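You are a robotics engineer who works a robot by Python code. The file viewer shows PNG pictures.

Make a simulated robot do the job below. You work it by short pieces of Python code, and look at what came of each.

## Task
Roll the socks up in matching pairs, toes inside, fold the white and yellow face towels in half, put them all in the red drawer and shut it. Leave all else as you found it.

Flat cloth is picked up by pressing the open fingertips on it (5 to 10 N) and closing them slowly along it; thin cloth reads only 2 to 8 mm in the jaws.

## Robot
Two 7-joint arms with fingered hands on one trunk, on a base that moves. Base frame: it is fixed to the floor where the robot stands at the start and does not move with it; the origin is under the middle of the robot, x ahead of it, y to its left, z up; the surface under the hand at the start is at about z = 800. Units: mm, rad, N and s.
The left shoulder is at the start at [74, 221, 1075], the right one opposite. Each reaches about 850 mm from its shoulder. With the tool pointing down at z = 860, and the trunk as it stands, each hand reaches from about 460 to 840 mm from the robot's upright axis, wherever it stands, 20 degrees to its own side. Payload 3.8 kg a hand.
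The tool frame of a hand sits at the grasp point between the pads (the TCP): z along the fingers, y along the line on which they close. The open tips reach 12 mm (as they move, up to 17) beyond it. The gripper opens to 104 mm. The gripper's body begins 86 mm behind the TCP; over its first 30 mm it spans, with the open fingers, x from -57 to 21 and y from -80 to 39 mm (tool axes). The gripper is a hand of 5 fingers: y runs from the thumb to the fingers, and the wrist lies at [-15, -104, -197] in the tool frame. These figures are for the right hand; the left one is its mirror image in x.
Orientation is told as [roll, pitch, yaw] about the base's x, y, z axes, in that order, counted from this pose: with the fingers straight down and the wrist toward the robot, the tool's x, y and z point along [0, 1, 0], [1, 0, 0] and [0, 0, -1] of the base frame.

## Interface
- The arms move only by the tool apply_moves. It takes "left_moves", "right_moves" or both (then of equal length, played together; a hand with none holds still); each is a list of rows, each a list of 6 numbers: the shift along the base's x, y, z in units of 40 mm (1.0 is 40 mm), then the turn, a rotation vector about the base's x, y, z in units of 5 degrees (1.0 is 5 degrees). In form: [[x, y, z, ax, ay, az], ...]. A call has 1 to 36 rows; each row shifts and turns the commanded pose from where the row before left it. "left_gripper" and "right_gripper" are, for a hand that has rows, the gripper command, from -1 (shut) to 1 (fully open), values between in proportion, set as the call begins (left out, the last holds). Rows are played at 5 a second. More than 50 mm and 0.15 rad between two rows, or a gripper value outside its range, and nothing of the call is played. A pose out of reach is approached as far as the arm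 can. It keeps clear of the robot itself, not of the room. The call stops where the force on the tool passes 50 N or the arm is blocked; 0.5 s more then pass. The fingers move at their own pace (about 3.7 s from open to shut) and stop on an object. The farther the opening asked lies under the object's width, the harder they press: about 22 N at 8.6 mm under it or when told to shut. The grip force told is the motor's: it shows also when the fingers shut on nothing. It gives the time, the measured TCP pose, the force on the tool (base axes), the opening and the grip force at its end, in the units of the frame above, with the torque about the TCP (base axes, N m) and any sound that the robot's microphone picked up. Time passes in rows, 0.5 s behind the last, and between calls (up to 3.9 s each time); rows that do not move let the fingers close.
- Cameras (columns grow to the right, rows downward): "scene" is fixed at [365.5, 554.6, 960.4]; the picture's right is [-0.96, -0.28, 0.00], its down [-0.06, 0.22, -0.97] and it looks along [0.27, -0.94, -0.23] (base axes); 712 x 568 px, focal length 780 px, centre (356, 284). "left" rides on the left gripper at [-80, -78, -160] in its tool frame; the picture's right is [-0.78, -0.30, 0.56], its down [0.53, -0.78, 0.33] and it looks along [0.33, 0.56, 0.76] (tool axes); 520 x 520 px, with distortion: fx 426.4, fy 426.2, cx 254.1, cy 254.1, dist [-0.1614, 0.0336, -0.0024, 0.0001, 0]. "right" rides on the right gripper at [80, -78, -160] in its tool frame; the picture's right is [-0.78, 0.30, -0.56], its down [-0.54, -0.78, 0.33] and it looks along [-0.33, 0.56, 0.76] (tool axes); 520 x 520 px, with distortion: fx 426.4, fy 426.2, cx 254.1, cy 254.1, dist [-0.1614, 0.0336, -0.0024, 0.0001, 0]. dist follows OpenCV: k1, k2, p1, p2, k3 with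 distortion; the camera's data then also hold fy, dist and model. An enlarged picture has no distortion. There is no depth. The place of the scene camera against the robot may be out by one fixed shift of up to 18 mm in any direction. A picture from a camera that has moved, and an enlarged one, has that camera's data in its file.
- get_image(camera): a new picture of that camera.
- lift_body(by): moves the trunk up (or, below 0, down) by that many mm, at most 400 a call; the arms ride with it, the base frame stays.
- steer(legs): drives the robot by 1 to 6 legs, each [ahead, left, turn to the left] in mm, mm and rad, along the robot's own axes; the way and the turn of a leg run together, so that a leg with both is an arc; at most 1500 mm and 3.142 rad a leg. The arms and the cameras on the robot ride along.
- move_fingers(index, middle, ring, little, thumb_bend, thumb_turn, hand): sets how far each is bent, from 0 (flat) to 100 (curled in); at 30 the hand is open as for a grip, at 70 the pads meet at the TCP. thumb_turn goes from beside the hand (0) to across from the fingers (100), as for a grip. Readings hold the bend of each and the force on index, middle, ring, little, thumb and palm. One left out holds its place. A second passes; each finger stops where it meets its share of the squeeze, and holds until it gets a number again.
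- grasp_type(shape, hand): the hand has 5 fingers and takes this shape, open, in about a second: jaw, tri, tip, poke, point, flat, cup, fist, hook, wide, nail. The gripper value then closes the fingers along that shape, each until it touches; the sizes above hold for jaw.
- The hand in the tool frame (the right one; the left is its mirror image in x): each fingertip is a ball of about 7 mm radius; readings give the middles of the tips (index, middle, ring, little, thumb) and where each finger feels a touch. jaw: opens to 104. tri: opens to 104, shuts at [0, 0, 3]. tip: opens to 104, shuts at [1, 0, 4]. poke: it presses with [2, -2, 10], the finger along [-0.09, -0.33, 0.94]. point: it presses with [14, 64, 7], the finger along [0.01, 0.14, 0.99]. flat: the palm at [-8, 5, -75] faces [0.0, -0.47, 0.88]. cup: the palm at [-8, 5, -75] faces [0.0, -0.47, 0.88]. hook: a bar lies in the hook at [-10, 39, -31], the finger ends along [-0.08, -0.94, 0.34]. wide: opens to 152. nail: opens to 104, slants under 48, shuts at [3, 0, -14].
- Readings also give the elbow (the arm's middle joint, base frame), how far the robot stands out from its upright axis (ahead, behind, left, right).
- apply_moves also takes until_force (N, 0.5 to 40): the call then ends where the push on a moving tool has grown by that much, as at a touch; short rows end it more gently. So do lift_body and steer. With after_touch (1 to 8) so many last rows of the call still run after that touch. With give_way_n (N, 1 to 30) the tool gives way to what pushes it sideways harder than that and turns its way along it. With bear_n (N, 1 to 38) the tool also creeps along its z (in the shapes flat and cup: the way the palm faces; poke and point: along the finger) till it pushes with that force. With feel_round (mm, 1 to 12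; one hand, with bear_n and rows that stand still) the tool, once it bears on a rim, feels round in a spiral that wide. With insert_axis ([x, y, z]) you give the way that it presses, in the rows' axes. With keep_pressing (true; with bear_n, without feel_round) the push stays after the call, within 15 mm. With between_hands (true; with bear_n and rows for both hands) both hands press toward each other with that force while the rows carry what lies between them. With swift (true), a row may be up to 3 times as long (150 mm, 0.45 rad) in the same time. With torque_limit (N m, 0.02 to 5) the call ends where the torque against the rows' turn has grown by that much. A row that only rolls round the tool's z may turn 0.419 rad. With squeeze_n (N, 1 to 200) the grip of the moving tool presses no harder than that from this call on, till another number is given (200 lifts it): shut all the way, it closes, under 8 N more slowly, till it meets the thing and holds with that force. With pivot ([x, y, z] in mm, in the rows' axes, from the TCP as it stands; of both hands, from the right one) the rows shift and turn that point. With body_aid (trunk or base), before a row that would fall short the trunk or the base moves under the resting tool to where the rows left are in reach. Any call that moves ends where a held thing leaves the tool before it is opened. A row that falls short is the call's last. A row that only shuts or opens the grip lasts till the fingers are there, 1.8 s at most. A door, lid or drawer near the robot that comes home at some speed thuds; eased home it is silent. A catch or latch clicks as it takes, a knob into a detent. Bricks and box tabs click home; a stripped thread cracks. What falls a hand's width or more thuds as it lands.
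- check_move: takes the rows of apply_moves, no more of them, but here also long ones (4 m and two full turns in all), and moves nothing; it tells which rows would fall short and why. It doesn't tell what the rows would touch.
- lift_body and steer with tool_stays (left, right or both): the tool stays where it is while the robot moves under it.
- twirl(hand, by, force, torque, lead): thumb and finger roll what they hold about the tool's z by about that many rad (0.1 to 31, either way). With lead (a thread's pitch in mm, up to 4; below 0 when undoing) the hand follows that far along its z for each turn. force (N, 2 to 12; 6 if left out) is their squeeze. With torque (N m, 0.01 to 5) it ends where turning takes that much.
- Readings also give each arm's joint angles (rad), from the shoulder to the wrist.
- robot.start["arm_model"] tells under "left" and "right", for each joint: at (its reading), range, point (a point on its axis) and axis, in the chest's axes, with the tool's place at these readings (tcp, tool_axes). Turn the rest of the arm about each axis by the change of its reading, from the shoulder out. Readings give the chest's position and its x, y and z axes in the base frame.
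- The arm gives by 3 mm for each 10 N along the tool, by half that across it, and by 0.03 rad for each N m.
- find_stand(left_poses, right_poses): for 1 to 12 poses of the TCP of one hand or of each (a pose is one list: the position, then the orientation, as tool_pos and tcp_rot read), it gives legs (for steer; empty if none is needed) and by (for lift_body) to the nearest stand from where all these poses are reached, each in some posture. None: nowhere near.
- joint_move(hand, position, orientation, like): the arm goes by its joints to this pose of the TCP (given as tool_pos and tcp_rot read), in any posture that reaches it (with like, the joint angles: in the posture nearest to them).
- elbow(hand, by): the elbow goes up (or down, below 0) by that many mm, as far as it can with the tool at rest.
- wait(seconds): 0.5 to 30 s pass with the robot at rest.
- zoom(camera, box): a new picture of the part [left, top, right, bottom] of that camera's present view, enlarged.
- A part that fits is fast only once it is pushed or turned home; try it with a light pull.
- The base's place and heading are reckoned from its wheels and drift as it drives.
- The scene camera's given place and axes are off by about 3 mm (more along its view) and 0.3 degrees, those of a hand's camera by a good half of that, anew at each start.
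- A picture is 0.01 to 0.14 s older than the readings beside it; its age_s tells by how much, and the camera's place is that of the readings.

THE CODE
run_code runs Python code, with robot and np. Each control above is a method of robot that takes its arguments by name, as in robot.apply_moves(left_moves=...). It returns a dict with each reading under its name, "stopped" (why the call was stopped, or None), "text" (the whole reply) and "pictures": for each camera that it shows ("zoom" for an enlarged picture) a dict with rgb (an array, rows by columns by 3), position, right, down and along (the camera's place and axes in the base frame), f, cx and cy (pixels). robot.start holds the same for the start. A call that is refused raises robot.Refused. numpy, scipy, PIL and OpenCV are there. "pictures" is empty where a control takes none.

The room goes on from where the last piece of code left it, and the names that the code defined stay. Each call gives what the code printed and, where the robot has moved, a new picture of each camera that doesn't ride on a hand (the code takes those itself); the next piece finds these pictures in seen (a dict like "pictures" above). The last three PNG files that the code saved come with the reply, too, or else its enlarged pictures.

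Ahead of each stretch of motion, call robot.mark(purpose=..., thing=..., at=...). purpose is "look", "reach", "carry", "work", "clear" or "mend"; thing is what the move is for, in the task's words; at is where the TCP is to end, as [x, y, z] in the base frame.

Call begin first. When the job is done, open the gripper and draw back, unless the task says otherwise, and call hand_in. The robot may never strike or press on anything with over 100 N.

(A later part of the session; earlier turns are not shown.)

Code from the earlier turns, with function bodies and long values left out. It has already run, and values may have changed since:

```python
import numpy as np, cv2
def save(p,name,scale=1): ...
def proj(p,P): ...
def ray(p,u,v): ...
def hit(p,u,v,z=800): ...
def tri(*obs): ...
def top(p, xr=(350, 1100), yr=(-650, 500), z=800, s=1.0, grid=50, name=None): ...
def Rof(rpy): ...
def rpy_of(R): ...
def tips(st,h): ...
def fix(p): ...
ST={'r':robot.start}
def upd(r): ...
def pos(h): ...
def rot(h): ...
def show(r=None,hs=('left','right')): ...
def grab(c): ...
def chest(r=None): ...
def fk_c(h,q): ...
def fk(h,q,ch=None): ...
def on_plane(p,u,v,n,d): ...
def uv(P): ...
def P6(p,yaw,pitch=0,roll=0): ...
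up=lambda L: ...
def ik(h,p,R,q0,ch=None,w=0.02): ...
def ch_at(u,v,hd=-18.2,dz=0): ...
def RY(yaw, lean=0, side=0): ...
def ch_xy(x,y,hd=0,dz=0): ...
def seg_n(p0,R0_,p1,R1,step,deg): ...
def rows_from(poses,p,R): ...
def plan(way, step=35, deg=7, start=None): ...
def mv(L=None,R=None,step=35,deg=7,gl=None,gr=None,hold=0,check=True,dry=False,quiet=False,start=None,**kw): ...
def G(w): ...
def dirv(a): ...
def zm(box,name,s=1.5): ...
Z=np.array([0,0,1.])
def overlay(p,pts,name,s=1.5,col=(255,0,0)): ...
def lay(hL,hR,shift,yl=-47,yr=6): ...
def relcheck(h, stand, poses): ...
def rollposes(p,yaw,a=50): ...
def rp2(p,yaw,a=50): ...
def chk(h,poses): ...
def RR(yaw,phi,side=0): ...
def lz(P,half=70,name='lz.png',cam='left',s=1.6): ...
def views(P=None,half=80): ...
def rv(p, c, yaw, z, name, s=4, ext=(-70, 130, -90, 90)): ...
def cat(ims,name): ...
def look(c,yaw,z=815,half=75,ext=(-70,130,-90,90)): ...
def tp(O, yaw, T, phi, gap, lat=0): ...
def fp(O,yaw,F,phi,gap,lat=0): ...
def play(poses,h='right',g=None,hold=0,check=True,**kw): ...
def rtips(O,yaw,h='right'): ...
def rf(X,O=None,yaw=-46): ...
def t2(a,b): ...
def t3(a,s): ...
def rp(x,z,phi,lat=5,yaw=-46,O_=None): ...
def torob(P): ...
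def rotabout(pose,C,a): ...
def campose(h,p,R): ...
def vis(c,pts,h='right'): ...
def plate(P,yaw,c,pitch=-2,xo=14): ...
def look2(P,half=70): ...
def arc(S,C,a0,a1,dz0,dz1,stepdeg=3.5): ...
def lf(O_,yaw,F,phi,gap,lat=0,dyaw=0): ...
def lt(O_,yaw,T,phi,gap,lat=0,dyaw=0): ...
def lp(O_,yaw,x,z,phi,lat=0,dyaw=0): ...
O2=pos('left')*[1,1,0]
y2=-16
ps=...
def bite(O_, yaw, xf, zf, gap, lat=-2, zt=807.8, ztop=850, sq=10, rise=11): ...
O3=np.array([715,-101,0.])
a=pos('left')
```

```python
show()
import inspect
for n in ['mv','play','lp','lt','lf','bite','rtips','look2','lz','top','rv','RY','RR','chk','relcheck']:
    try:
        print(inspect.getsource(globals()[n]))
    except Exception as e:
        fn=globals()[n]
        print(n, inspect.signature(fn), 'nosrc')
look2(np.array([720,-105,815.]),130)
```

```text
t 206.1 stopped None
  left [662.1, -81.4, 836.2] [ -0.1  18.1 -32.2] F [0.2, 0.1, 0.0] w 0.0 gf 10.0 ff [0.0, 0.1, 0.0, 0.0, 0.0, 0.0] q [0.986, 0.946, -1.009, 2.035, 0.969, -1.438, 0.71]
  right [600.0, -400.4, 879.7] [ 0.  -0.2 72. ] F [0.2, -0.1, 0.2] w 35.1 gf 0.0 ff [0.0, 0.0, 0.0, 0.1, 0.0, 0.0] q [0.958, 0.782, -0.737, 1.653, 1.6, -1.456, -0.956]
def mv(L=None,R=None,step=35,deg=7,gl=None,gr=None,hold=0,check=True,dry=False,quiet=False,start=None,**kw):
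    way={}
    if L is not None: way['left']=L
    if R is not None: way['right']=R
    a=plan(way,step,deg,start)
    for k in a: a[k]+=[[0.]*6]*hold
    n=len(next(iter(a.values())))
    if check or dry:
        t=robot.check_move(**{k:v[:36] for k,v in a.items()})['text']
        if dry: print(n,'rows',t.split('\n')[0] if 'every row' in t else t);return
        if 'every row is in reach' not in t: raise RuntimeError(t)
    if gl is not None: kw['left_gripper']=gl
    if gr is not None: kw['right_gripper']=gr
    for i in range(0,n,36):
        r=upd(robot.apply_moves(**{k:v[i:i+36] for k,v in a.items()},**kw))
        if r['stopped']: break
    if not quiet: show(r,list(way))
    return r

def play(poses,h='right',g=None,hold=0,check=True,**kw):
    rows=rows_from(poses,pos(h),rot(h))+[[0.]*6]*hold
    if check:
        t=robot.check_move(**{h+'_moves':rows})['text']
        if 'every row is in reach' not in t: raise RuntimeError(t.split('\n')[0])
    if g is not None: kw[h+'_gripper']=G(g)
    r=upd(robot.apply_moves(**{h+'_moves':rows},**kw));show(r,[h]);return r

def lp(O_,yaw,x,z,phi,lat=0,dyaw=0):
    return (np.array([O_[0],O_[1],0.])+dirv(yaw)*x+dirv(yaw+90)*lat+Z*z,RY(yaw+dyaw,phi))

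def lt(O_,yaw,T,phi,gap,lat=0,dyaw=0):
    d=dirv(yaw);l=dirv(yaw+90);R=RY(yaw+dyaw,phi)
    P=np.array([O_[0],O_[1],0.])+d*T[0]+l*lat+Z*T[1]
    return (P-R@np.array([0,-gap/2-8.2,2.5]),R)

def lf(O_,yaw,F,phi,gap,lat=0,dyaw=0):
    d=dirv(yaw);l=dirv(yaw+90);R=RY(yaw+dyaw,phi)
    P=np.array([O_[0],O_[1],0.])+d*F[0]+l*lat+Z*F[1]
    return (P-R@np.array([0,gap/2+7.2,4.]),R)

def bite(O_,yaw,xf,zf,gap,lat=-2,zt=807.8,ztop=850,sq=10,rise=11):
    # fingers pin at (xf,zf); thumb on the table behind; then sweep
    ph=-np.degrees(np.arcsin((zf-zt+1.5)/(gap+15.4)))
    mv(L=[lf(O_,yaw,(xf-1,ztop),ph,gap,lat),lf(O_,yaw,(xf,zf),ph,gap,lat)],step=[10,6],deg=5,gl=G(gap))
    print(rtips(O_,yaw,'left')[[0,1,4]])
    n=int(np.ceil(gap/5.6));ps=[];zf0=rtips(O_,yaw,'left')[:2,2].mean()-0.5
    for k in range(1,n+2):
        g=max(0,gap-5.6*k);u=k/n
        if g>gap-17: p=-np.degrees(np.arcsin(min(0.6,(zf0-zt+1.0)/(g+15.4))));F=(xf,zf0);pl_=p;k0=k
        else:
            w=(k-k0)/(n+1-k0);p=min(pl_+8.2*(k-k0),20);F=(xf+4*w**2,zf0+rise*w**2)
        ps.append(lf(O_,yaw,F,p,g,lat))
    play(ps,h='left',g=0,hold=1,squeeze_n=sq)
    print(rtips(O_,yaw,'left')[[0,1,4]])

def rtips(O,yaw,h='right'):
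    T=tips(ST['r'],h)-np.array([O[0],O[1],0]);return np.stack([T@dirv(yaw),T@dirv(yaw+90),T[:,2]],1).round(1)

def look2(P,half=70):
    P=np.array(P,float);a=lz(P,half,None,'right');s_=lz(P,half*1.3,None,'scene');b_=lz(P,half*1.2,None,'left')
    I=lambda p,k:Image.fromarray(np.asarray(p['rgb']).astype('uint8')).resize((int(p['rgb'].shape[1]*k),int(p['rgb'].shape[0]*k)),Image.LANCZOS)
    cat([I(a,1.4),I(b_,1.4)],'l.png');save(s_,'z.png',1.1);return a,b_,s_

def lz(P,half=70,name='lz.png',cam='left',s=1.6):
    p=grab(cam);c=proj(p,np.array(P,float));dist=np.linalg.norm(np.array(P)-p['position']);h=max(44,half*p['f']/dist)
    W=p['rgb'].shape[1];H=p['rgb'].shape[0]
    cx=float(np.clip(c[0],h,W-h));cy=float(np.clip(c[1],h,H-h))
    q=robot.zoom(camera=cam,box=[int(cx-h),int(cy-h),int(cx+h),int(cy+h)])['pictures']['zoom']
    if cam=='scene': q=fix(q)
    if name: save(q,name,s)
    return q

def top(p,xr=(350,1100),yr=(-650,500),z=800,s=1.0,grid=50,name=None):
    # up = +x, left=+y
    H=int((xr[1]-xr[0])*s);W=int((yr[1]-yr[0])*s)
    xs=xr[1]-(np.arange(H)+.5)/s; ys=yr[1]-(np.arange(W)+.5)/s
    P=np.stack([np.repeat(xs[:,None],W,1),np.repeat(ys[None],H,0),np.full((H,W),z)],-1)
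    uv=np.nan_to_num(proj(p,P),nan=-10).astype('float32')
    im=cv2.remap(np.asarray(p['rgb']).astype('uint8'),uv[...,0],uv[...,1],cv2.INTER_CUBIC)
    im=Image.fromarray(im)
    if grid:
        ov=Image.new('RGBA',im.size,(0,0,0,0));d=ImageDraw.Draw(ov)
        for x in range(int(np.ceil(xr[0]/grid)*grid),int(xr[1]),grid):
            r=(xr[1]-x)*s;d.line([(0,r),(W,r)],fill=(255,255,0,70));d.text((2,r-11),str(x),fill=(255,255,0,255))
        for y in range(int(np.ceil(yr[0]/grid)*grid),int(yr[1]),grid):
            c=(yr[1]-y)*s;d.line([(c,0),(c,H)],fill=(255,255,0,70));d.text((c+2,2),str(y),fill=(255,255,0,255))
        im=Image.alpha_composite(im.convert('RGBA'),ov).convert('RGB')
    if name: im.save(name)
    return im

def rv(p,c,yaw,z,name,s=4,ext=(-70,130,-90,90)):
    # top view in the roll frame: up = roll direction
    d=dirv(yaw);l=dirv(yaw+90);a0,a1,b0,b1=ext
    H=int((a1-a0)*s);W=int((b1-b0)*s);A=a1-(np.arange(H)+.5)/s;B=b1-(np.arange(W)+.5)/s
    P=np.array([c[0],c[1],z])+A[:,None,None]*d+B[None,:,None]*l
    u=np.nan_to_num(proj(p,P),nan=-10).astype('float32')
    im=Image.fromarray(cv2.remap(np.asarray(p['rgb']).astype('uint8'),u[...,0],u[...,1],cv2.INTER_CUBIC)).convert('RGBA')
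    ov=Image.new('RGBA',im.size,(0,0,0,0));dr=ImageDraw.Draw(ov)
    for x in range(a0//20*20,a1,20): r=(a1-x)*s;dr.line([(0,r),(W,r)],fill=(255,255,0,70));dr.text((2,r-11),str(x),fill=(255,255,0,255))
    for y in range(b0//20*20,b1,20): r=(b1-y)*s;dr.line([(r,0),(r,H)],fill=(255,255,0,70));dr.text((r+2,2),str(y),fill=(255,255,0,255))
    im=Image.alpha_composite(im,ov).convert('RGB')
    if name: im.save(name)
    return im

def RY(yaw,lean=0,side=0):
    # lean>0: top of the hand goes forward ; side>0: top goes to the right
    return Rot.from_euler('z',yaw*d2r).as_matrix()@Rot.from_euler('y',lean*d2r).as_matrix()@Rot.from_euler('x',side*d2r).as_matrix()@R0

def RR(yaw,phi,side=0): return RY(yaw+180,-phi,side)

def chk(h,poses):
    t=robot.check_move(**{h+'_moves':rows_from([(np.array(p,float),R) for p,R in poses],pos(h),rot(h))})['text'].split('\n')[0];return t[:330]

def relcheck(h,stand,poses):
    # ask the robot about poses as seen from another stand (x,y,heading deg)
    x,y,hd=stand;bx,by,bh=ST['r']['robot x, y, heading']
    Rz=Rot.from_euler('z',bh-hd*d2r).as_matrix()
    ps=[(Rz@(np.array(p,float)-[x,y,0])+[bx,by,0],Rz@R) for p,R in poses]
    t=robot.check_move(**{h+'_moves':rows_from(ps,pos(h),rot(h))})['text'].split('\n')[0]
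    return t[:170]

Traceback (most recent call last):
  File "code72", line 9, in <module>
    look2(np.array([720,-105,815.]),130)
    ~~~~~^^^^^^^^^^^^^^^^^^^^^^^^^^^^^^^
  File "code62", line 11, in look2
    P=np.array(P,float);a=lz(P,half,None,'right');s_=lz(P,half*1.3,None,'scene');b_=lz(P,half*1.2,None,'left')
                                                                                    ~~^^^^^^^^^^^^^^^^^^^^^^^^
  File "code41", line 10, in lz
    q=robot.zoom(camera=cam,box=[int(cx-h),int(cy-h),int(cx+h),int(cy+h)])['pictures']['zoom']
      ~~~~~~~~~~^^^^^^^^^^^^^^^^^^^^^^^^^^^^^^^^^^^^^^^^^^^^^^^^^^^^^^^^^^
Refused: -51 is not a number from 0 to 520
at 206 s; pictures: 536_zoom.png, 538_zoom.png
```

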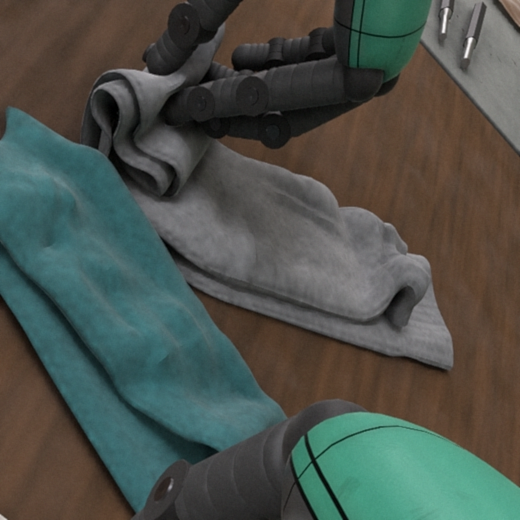

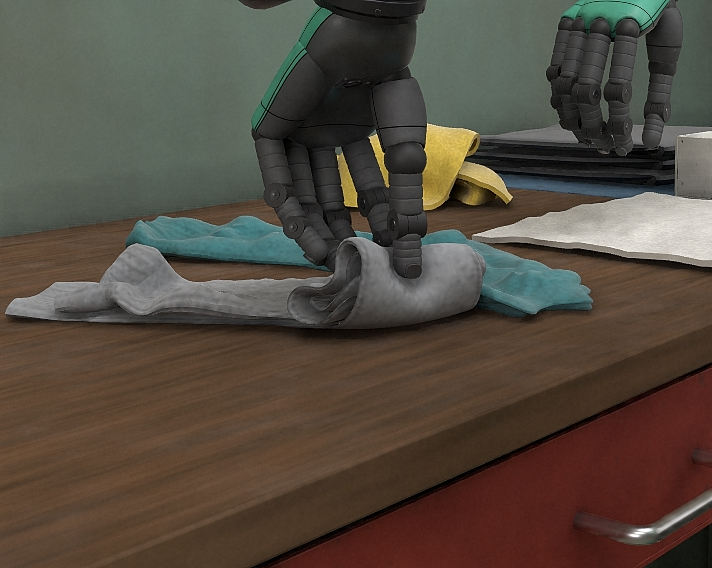

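```python
def lz(P,half=70,name='lz.png',cam='left',s=1.6):
    p=grab(cam);c=proj(p,np.array(P,float));dist=np.linalg.norm(np.array(P)-p['position']);h=max(44,half*p['f']/dist)
    W=p['rgb'].shape[1];H=p['rgb'].shape[0];h=min(h,min(W,H)/2-1)
    c=np.nan_to_num(c,nan=W/2)
    cx=float(np.clip(c[0],h,W-h));cy=float(np.clip(c[1],h,H-h))
    q=robot.zoom(camera=cam,box=[int(cx-h),int(cy-h),int(cx+h),int(cy+h)])['pictures']['zoom']
    if cam=='scene': q=fix(q)
    if name: save(q,name,s)
    return q
pr=grab('right');pl=grab('left')
a=top(pr,(560,960),(-330,20),808,2.0,50);b=top(pl,(560,960),(-330,20),808,2.0,50)
cat([a,b],'t.png')
save(pl,'l.png',1.6)
print(tips(ST['r'],'left').round(0)); print(ST['r']['text'][:1500])
```

```text
[[661. -88. 831.]
 [671. -73. 830.]
 [678. -59. 836.]
 [689. -48. 847.]
 [649. -72. 838.]]
time: 206.1
left_tool_pos: [662.1, -81.4, 836.2]
left_tcp_rot: [-0.002, 0.316, -0.562]
left_wrist_force: [0.2, 0.1, 0.0]
left_moment: [-0.02, 0.02, -0.01]
left_gripper_width: 0.0
left_finger_force: 10.0
left_shape: jaw
left_bend: [69.0, 70.0, 72.0, 72.0, 70.0, 100.0]
left_finger forces: [0.0, 0.1, 0.0, 0.0, 0.0, 0.0]
left_fingertips: [[-6.5, 4.1, 3.9], [11.5, 4.5, 5.0], [27.5, 1.4, -0.1], [42.8, 1.0, -12.0], [0.7, -15.5, 3.4]]
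left_joint angles: [0.986, 0.946, -1.009, 2.035, 0.969, -1.438, 0.71]
left_elbow: [514.8, 256.1, 1028.2]
right_tool_pos: [600.0, -400.4, 879.7]
right_tcp_rot: [0.0, -0.004, 1.257]
right_wrist_force: [0.2, -0.1, 0.2]
right_moment: [-0.01, 0.03, 0.03]
right_gripper_width: 35.1
right_finger_force: 0.0
right_shape: jaw
right_bend: [56.0, 56.0, 56.0, 56.0, 57.0, 100.0]
right_finger forces: [0.0, 0.0, 0.0, 0.1, 0.0, 0.0]
right_fingertips: [[6.1, 25.1, 3.7], [-11.2, 25.5, 3.5], [-27.1, 26.2, 0.1], [-43.1, 27.5, -11.8], [0.0, -26.1, 2.8]]
right_joint angles: [0.958, 0.782, -0.737, 1.653, 1.6, -1.456, -0.956]
right_elbow: [265.0, -562.1, 1008.0]
left joints allow a turn about the tool's z of: [3.316, -2.443]
trunk travel left (down, up): [-222.0, 235.0]
robot x, y, heading: [178.8, -98.1, -0.326]
stands out: [560.0, 340.0, 520.0, 490.0]
chest position: [191.9, -102.6, 1149.1]
chest axes: [[0.9382, -0.3146, -0.1445], [0.318, 0.9481, 0.0], [0.137, -0.046, 0.9895]]
at 206 s; pictures: t.png, l.png
```

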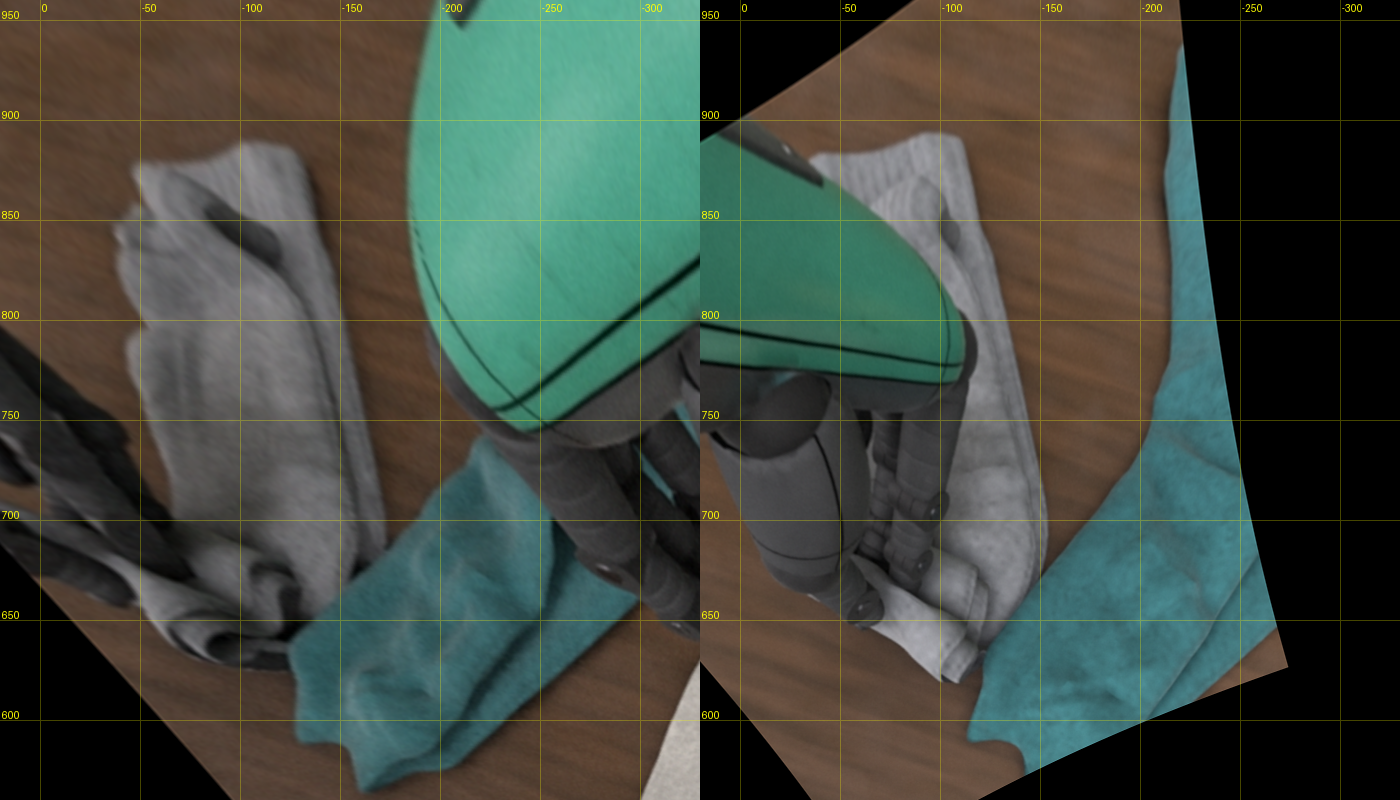

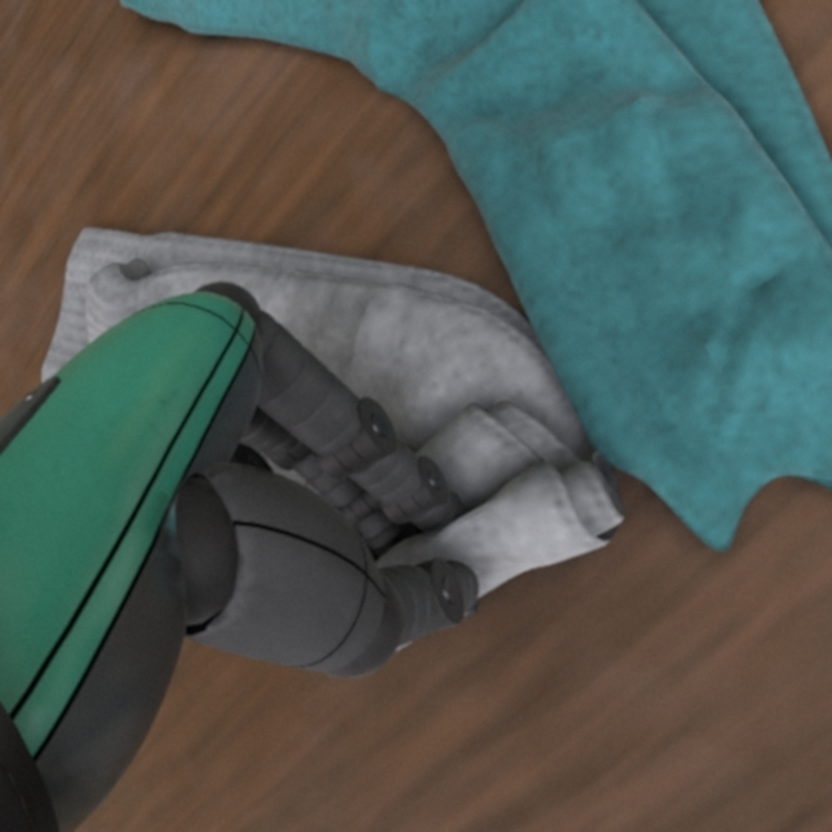

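```python
robot.mark(purpose='work',thing='grey socks',at=[742,-108,833])
P=lambda x,y,z:np.array([x,y,z],float)
way=[(P(672,-86,846),RY(-26,23)),(P(690,-94,853),RY(-17,29)),(P(711,-102,852),RY(-7,35)),(P(730,-107,844),RY(1,40)),(P(742,-108,834),RY(6,43))]
mv(L=way,step=10,deg=5,hold=1)
a,b,s_=look2([750,-110,815],110)
```

```text
t 209.5 stopped None
  left [741.5, -108.5, 833.5] [ 0.2 42.9  6.4] F [0.2, 0.0, -0.1] w 0.0 gf 10.6 ff [0.1, 0.1, 0.0, 0.0, 0.1, 0.0] q [1.194, 0.548, -0.984, 1.248, 1.143, -1.745, 0.983]
at 210 s; pictures: scene, l.png, z.png
```

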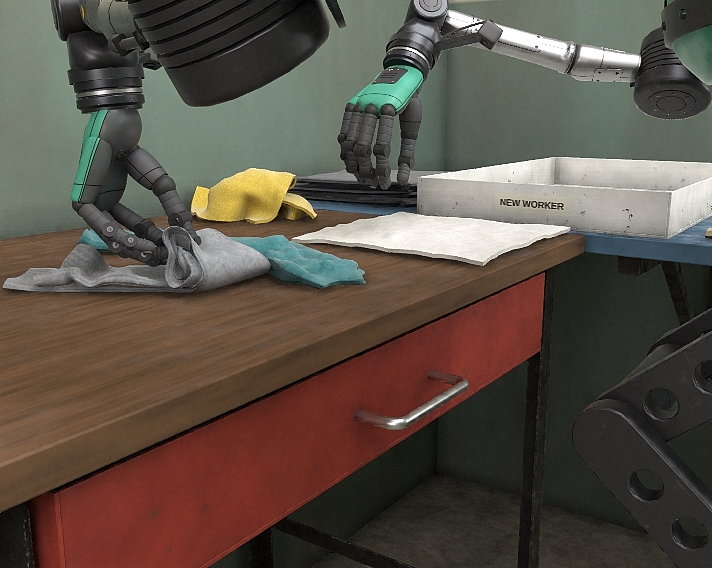

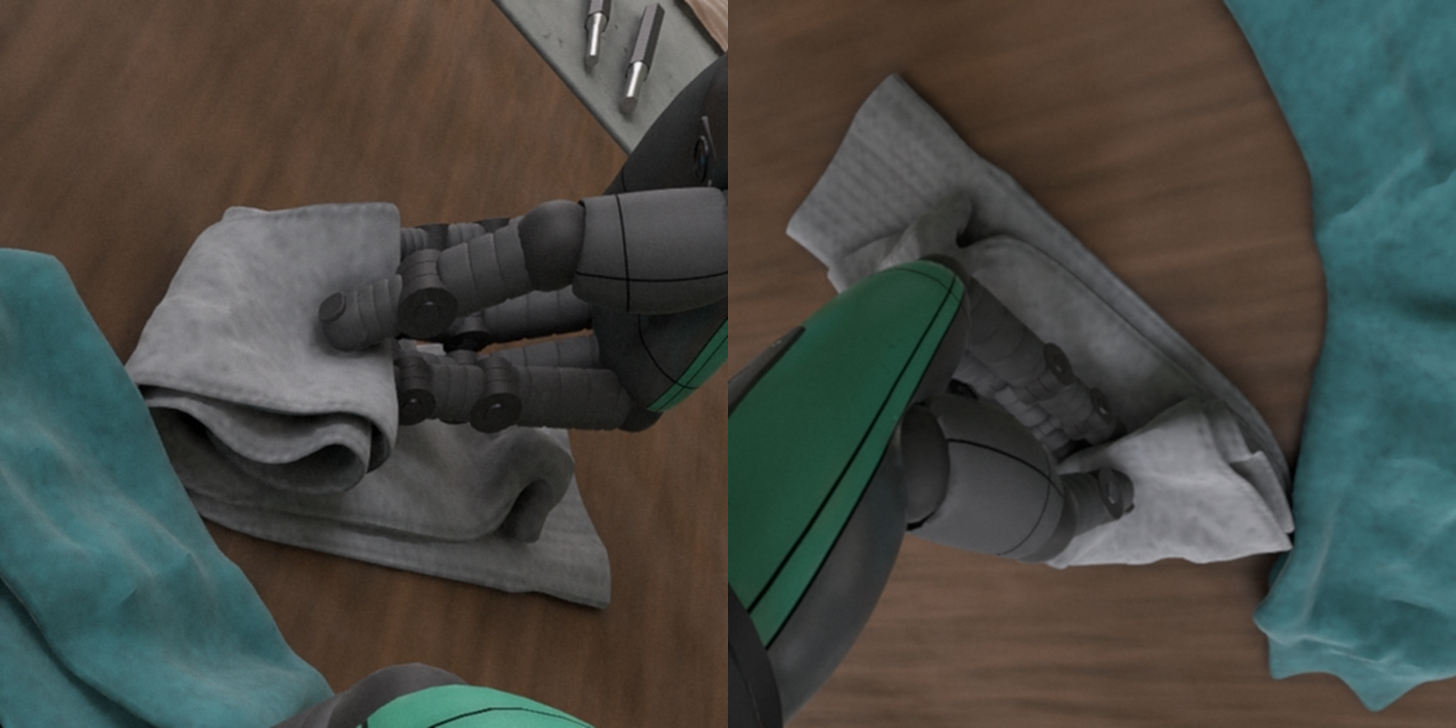

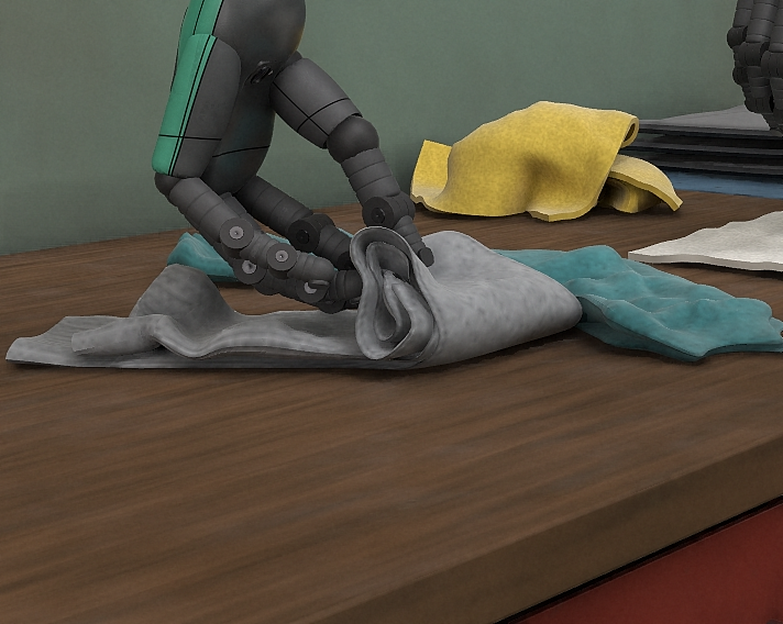

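```python
pr=grab('right');pl=grab('left')
a=top(pr,(600,940),(-260,20),808,2.4,50);b=top(pl,(600,940),(-260,20),808,2.4,50)
cat([a,b],'t.png')
sc=grab('scene')
print(tips(ST['r'],'left').round(0))
for u,v in [(400,362),(362,345),(380,228),(580,320),(10,360)]:
    print((u,v),hit(s_,u/1.1,v/1.1,803).round(0))
print(chk('left',[(P(770,-104,830),RY(10,43))]))
```

```text
[[ 741. -115.  829.]
 [ 740.  -97.  827.]
 [ 740.  -81.  833.]
 [ 746.  -65.  842.]
 [ 727. -109.  842.]]
(400, 362) [714. -75. 803.]
(362, 345) [745. -99. 803.]
(380, 228) [ 900. -399.  803.]
(580, 320) [ 673. -175.  803.]
(10, 360) [874. -33. 803.]
every row is in reach
at 210 s; pictures: scene, t.png
```

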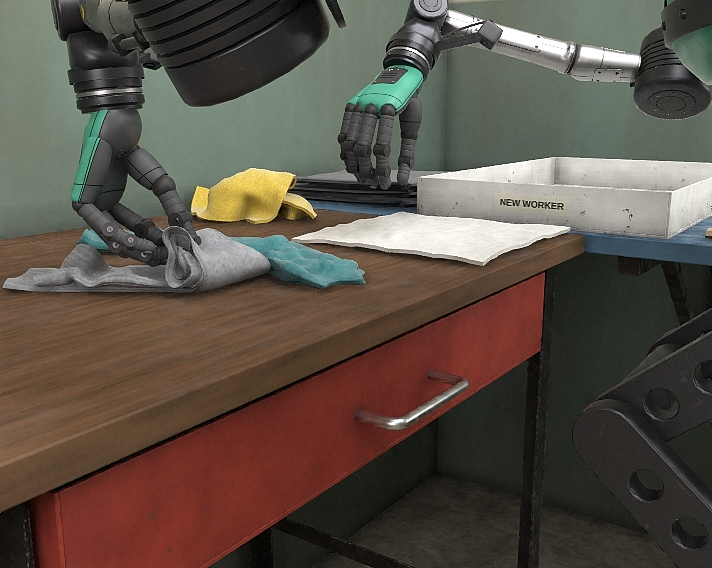

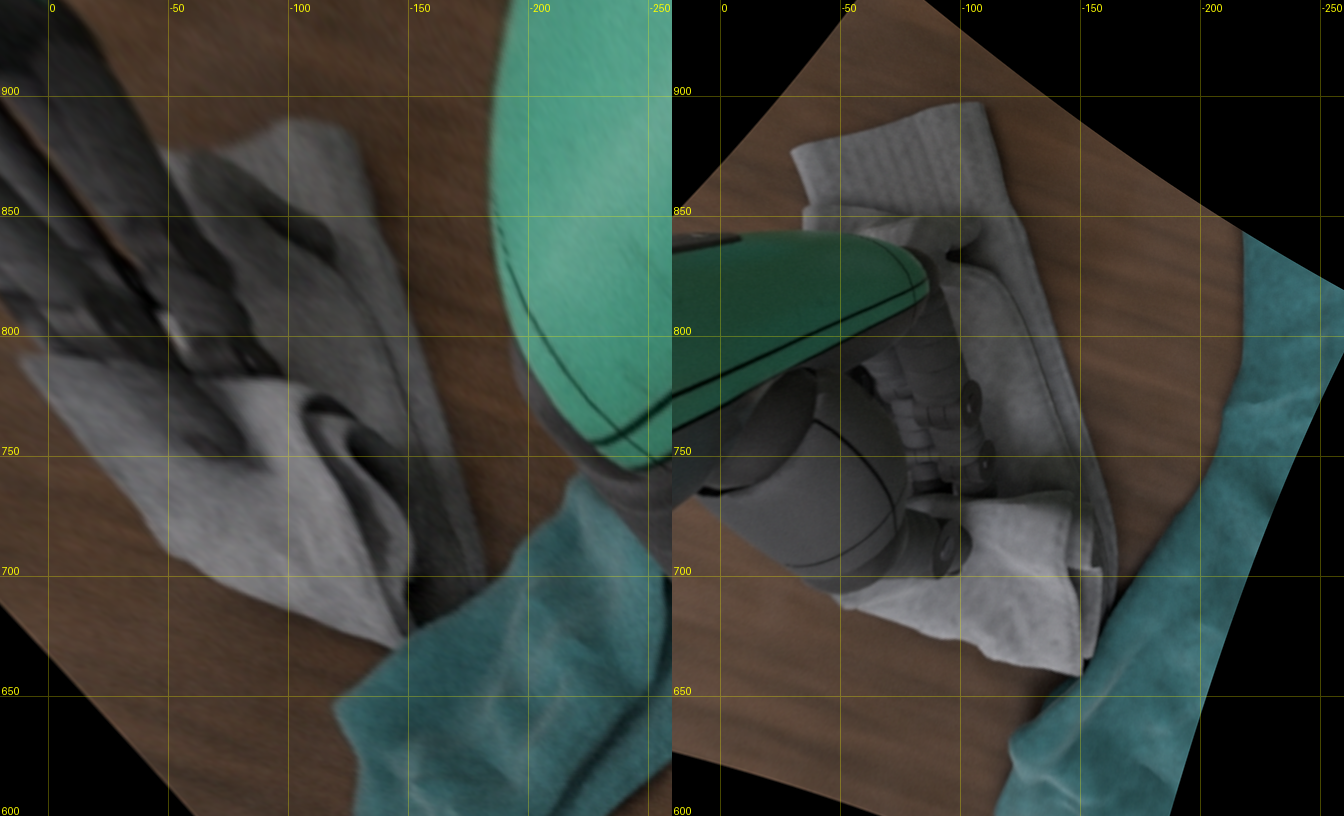

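```python
robot.mark(purpose='work',thing='grey socks',at=[767,-103,831])
mv(L=[(P(767,-103,831),RY(12,43))],step=7,deg=5,hold=1)
a,b,s_=look2([760,-110,815],110)
print(rtips((747.4,-107.2),12,'left'))
```

```text
t 211.4 stopped None
  left [766.9, -102.6, 831.3] [ 0.3 43.1 12.1] F [-0.1, 0.1, 0.0] w 0.0 gf 10.3 ff [0.1, 0.0, 0.0, 0.0, 0.1, 0.1] q [1.22, 0.517, -0.97, 1.121, 1.127, -1.726, 0.99]
[[ 19.1  -6.  826.5]
 [ 19.9  12.  824.6]
 [ 21.2  27.9 830.5]
 [ 29.   43.2 839.5]
 [  5.4   1.1 839.5]]
at 211 s; pictures: scene, l.png, z.png
```

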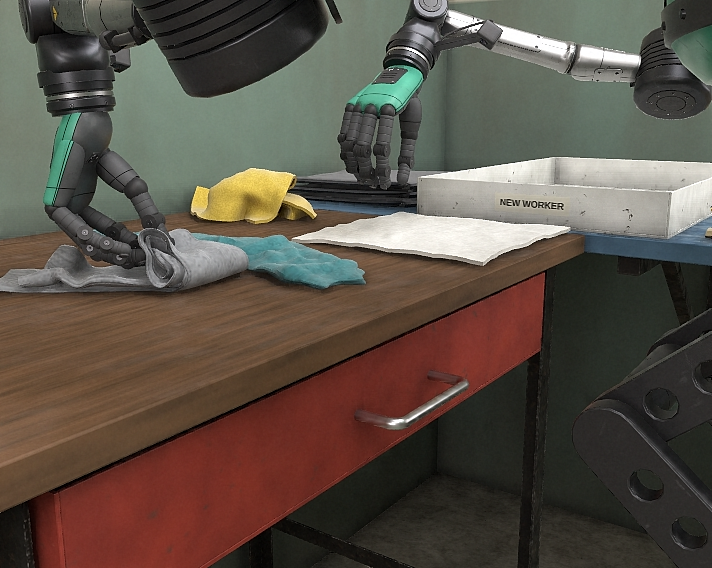

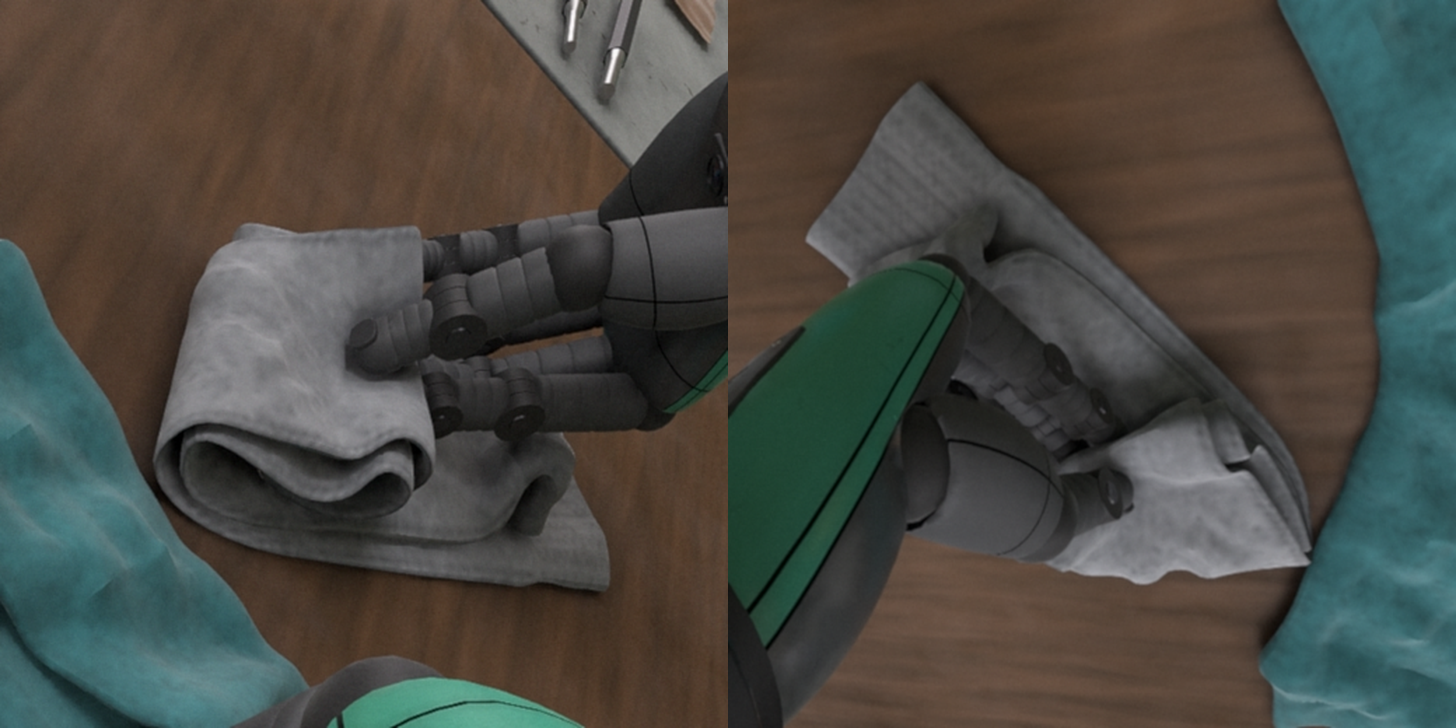

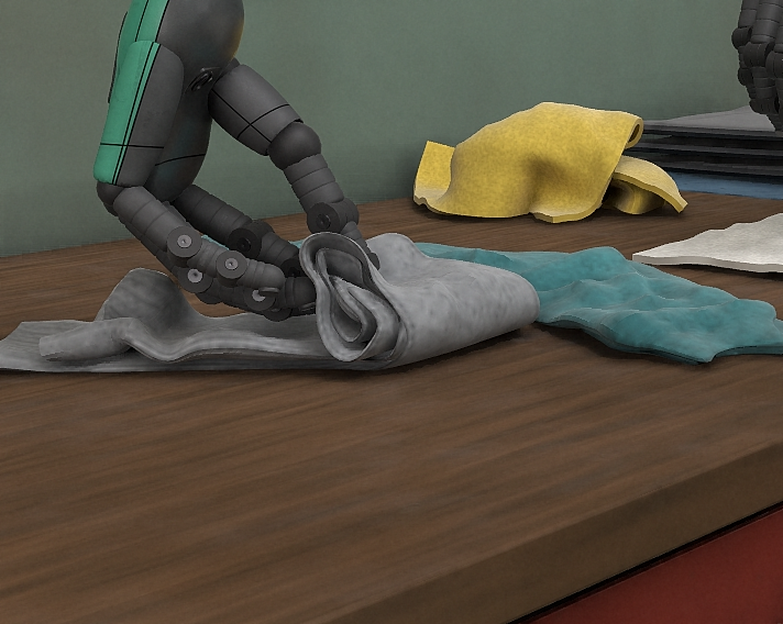

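```python
robot.mark(purpose='clear',thing='grey socks',at=[725,-110,872])
O2=(747.4,-107.2);y2=12
seq=[((13,837),40,5.6),((17,835.5),34,11),((20,834.5),28,17),((22,834),22,22),((23,834),15,28),((23,842),8,34),((18,858),2,39),((5,872),-4,42),((-20,876),-8,42),((-45,876),-10,42)]
ps=[lt(O2,y2,T,ph,g,1.5) for T,ph,g in seq]
play(ps,h='left',g=42,hold=1)
a,b,s_=look2([760,-110,815],110)
pr=grab('right');pl=grab('left')
cat([top(pr,(600,940),(-260,20),812,2.4,50),top(pl,(600,940),(-260,20),812,2.4,50)],'t.png')
```

```text
t 213.9 stopped None
  left [730.2, -108.9, 884.1] [ -0.2 -10.1  11.9] F [0.0, -0.4, -0.4] w 41.6 gf 0.1 ff [0.0, 0.0, 0.0, 0.0, 0.1, 0.1] q [1.154, 0.763, -1.222, 2.051, 0.36, -1.768, 1.583]
at 214 s; pictures: scene, l.png, z.png, t.png
```

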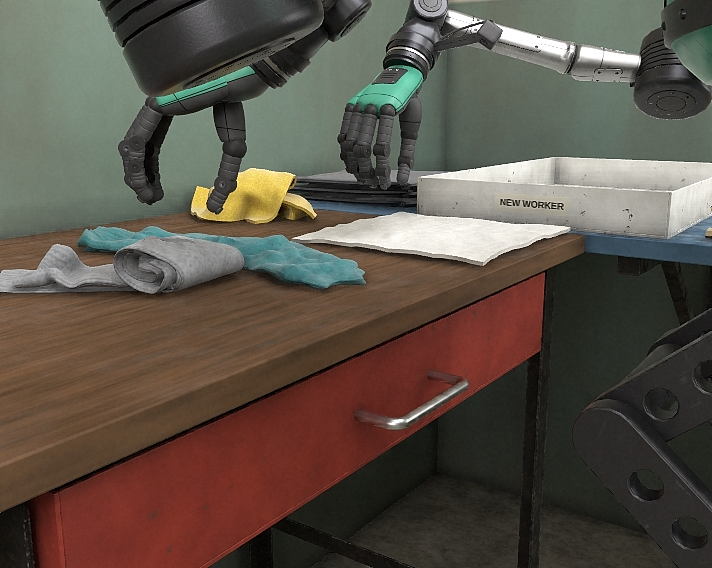

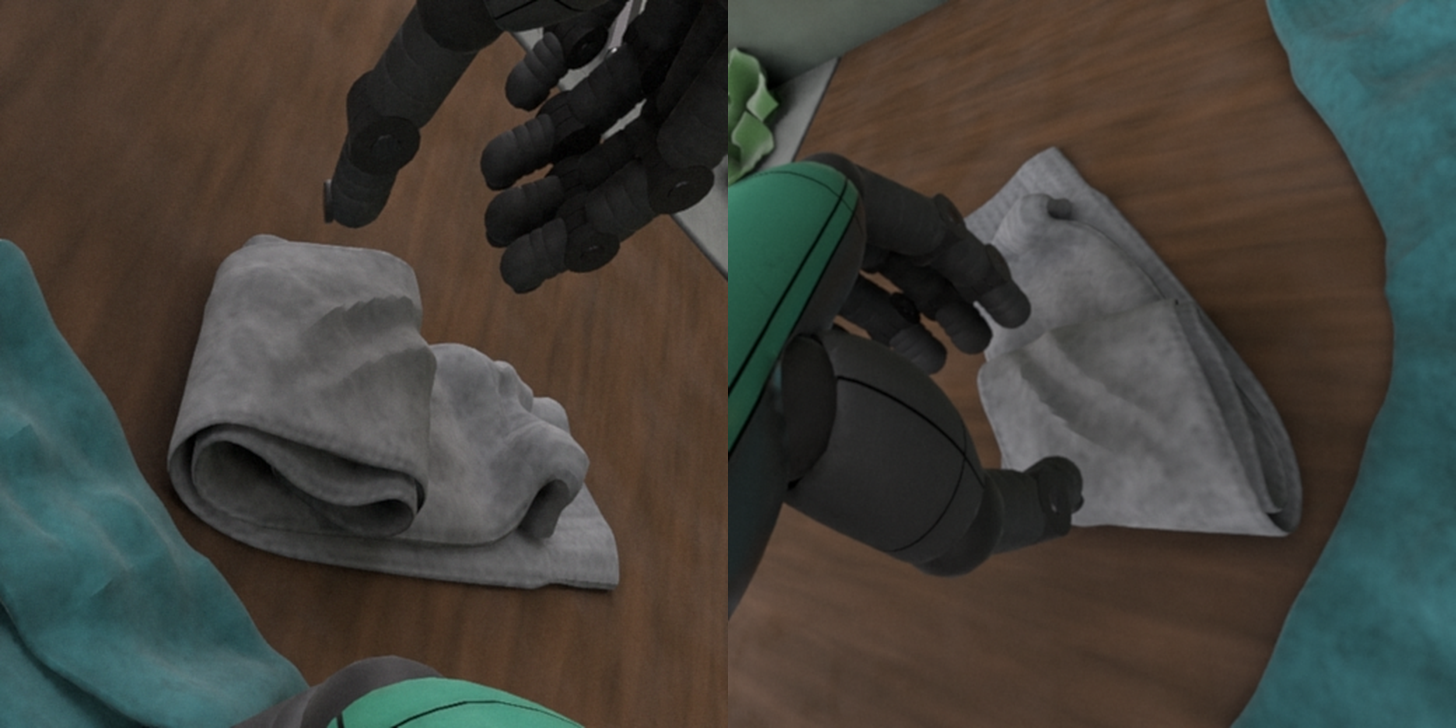

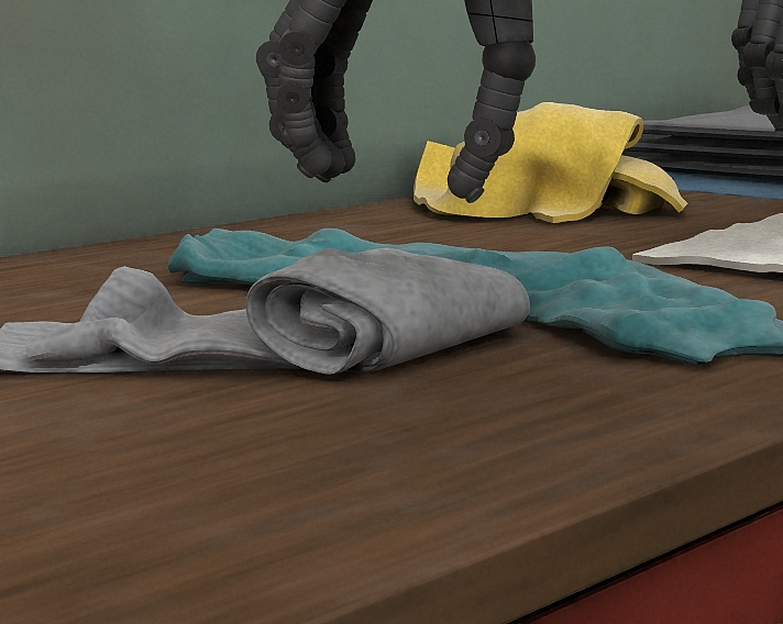

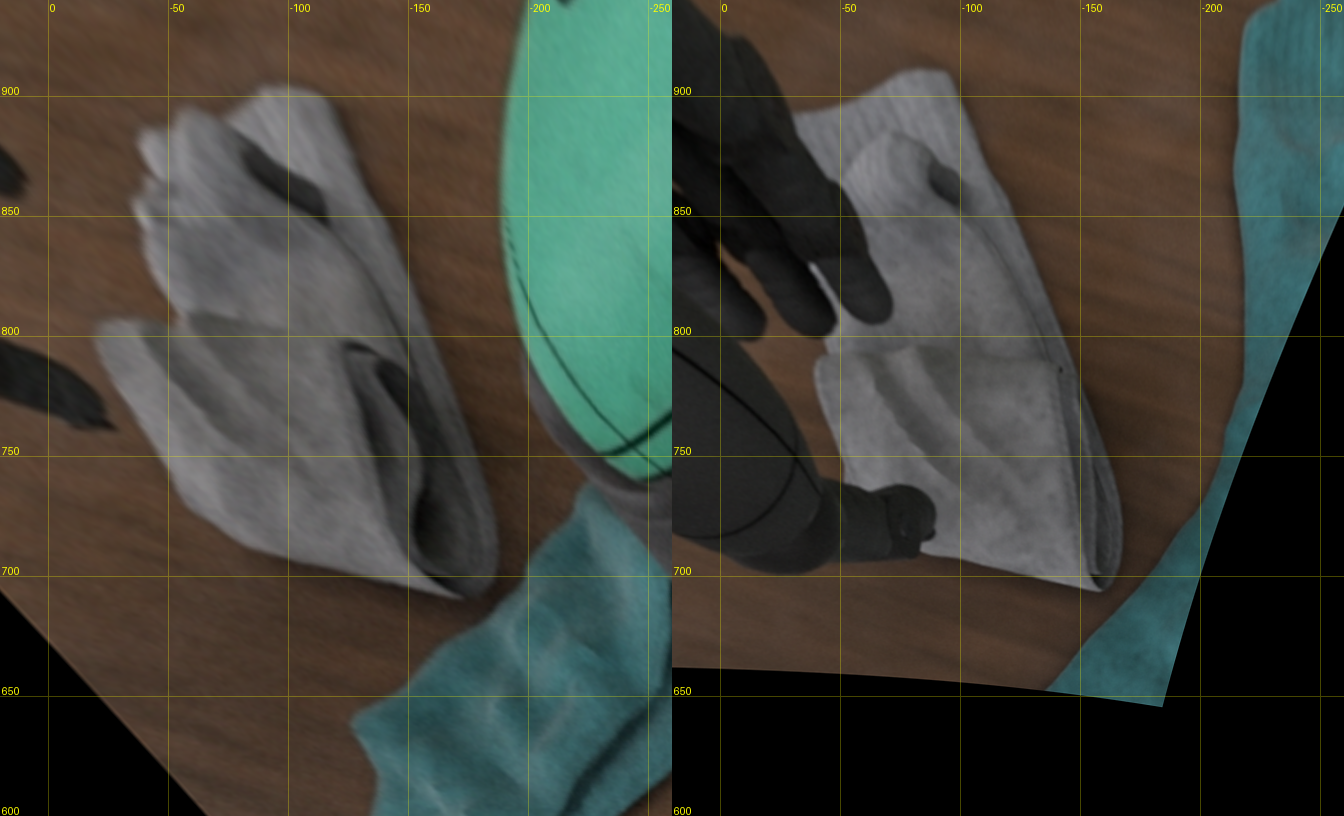

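```python
robot.mark(purpose='reach',thing='grey socks',at=[735,-110,835])
O3=(706.,-108.);y3=0
bite(O3,y3,39,822,42,lat=-2,ztop=858)
a,b,s_=look2([760,-110,815],110)
```

```text
t 216.6 stopped None
  left [717.4, -110.7, 819.5] [ -0.1 -15.9   0.2] F [-0.2, 0.4, 2.9] w 41.9 gf 0.0 ff [0.0, 0.0, 0.0, 0.1, 1.1, 0.0] q [1.025, 0.846, -1.347, 2.091, 0.106, -1.51, 1.587]
[[ 40.4  -8.6 823. ]
 [ 40.3   8.7 822.7]
 [-15.4  -3.4 809.2]]
t 219.1 stopped None
  left [743.1, -110.1, 838.2] [ 0.  20.1 -0.1] F [0.2, 0.0, -0.5] w 0.0 gf 10.0 ff [0.0, 0.1, 0.0, 0.1, 0.0, 0.1] q [1.204, 0.733, -1.145, 1.665, 0.935, -1.545, 1.145]
[[ 38.4  -8.8 833. ]
 [ 39.5   9.6 833.3]
 [ 21.1  -1.6 838.4]]
at 220 s; pictures: scene, l.png, z.png
```

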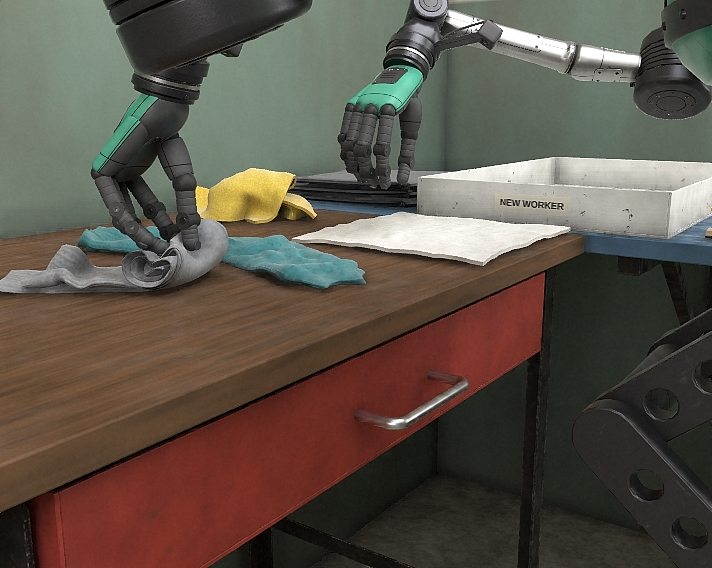

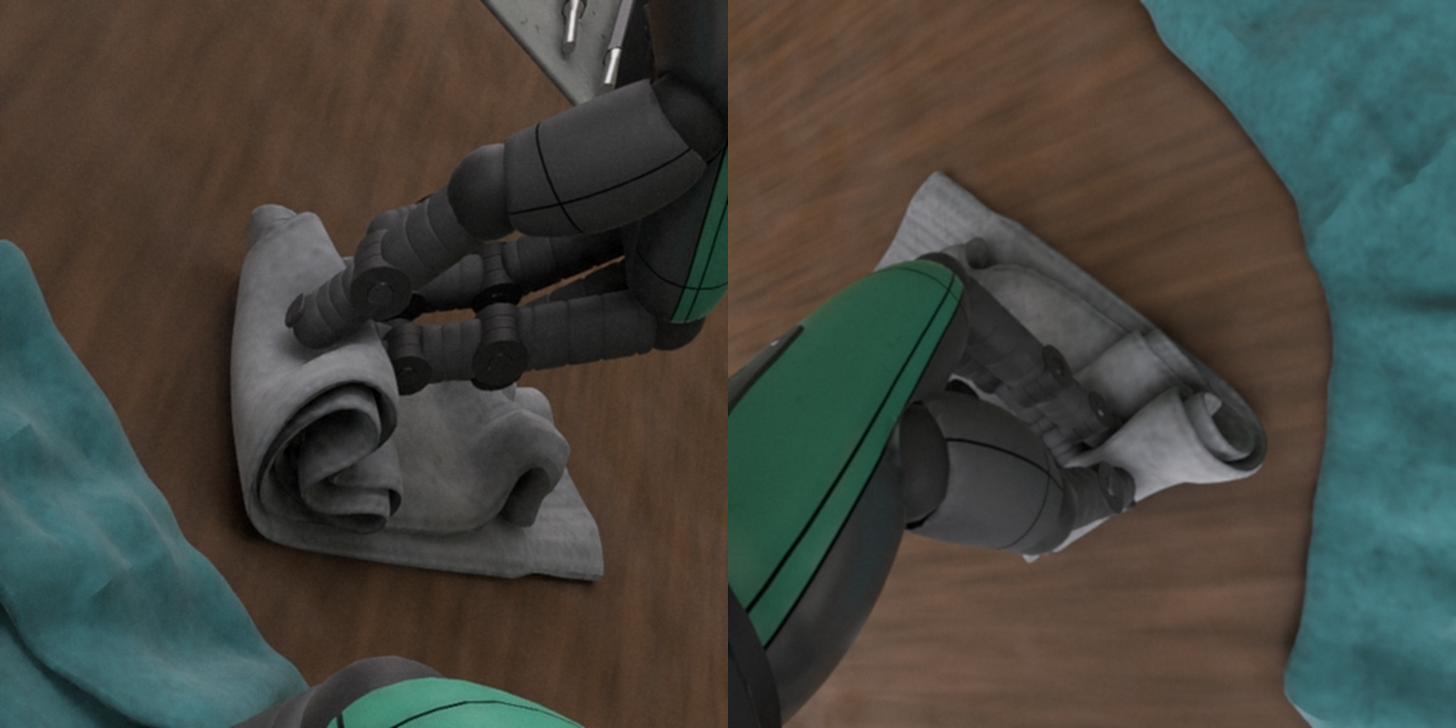

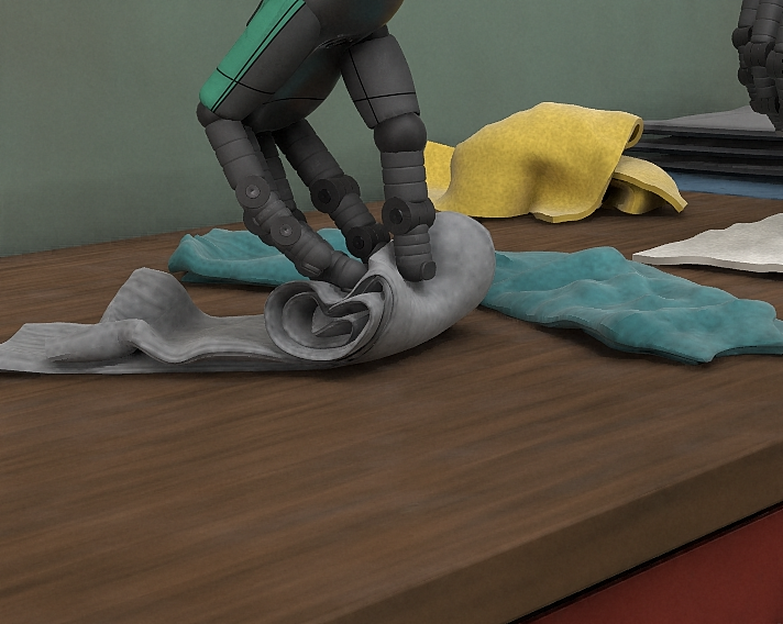

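```python
robot.mark(purpose='work',thing='grey socks',at=[645,-5,837])
way=[(P(725,-80,837),RY(-2,19)),(P(695,-35,837),RY(-4,18)),(P(670,-12,837),RY(-5,18)),(P(645,-5,837),RY(-5,18))]
mv(L=way,step=14,deg=5,hold=1)
a,b,s_=look2([700,-10,815],120)
pr=grab('right');pl=grab('left')
cat([top(pr,(560,900),(-160,120),808,2.4,50),top(pl,(560,900),(-160,120),808,2.4,50)],'t.png')
```

```text
t 222.3 stopped None
  left [645.6, -4.9, 837.3] [-0.1 17.7 -4.7] F [0.2, -0.2, 0.0] w 0.0 gf 9.9 ff [0.1, 0.0, 0.0, 0.0, 0.0, 0.1] q [0.995, 1.237, -1.08, 2.222, 0.963, -1.417, 1.203]
at 222 s; pictures: scene, l.png, z.png, t.png
```

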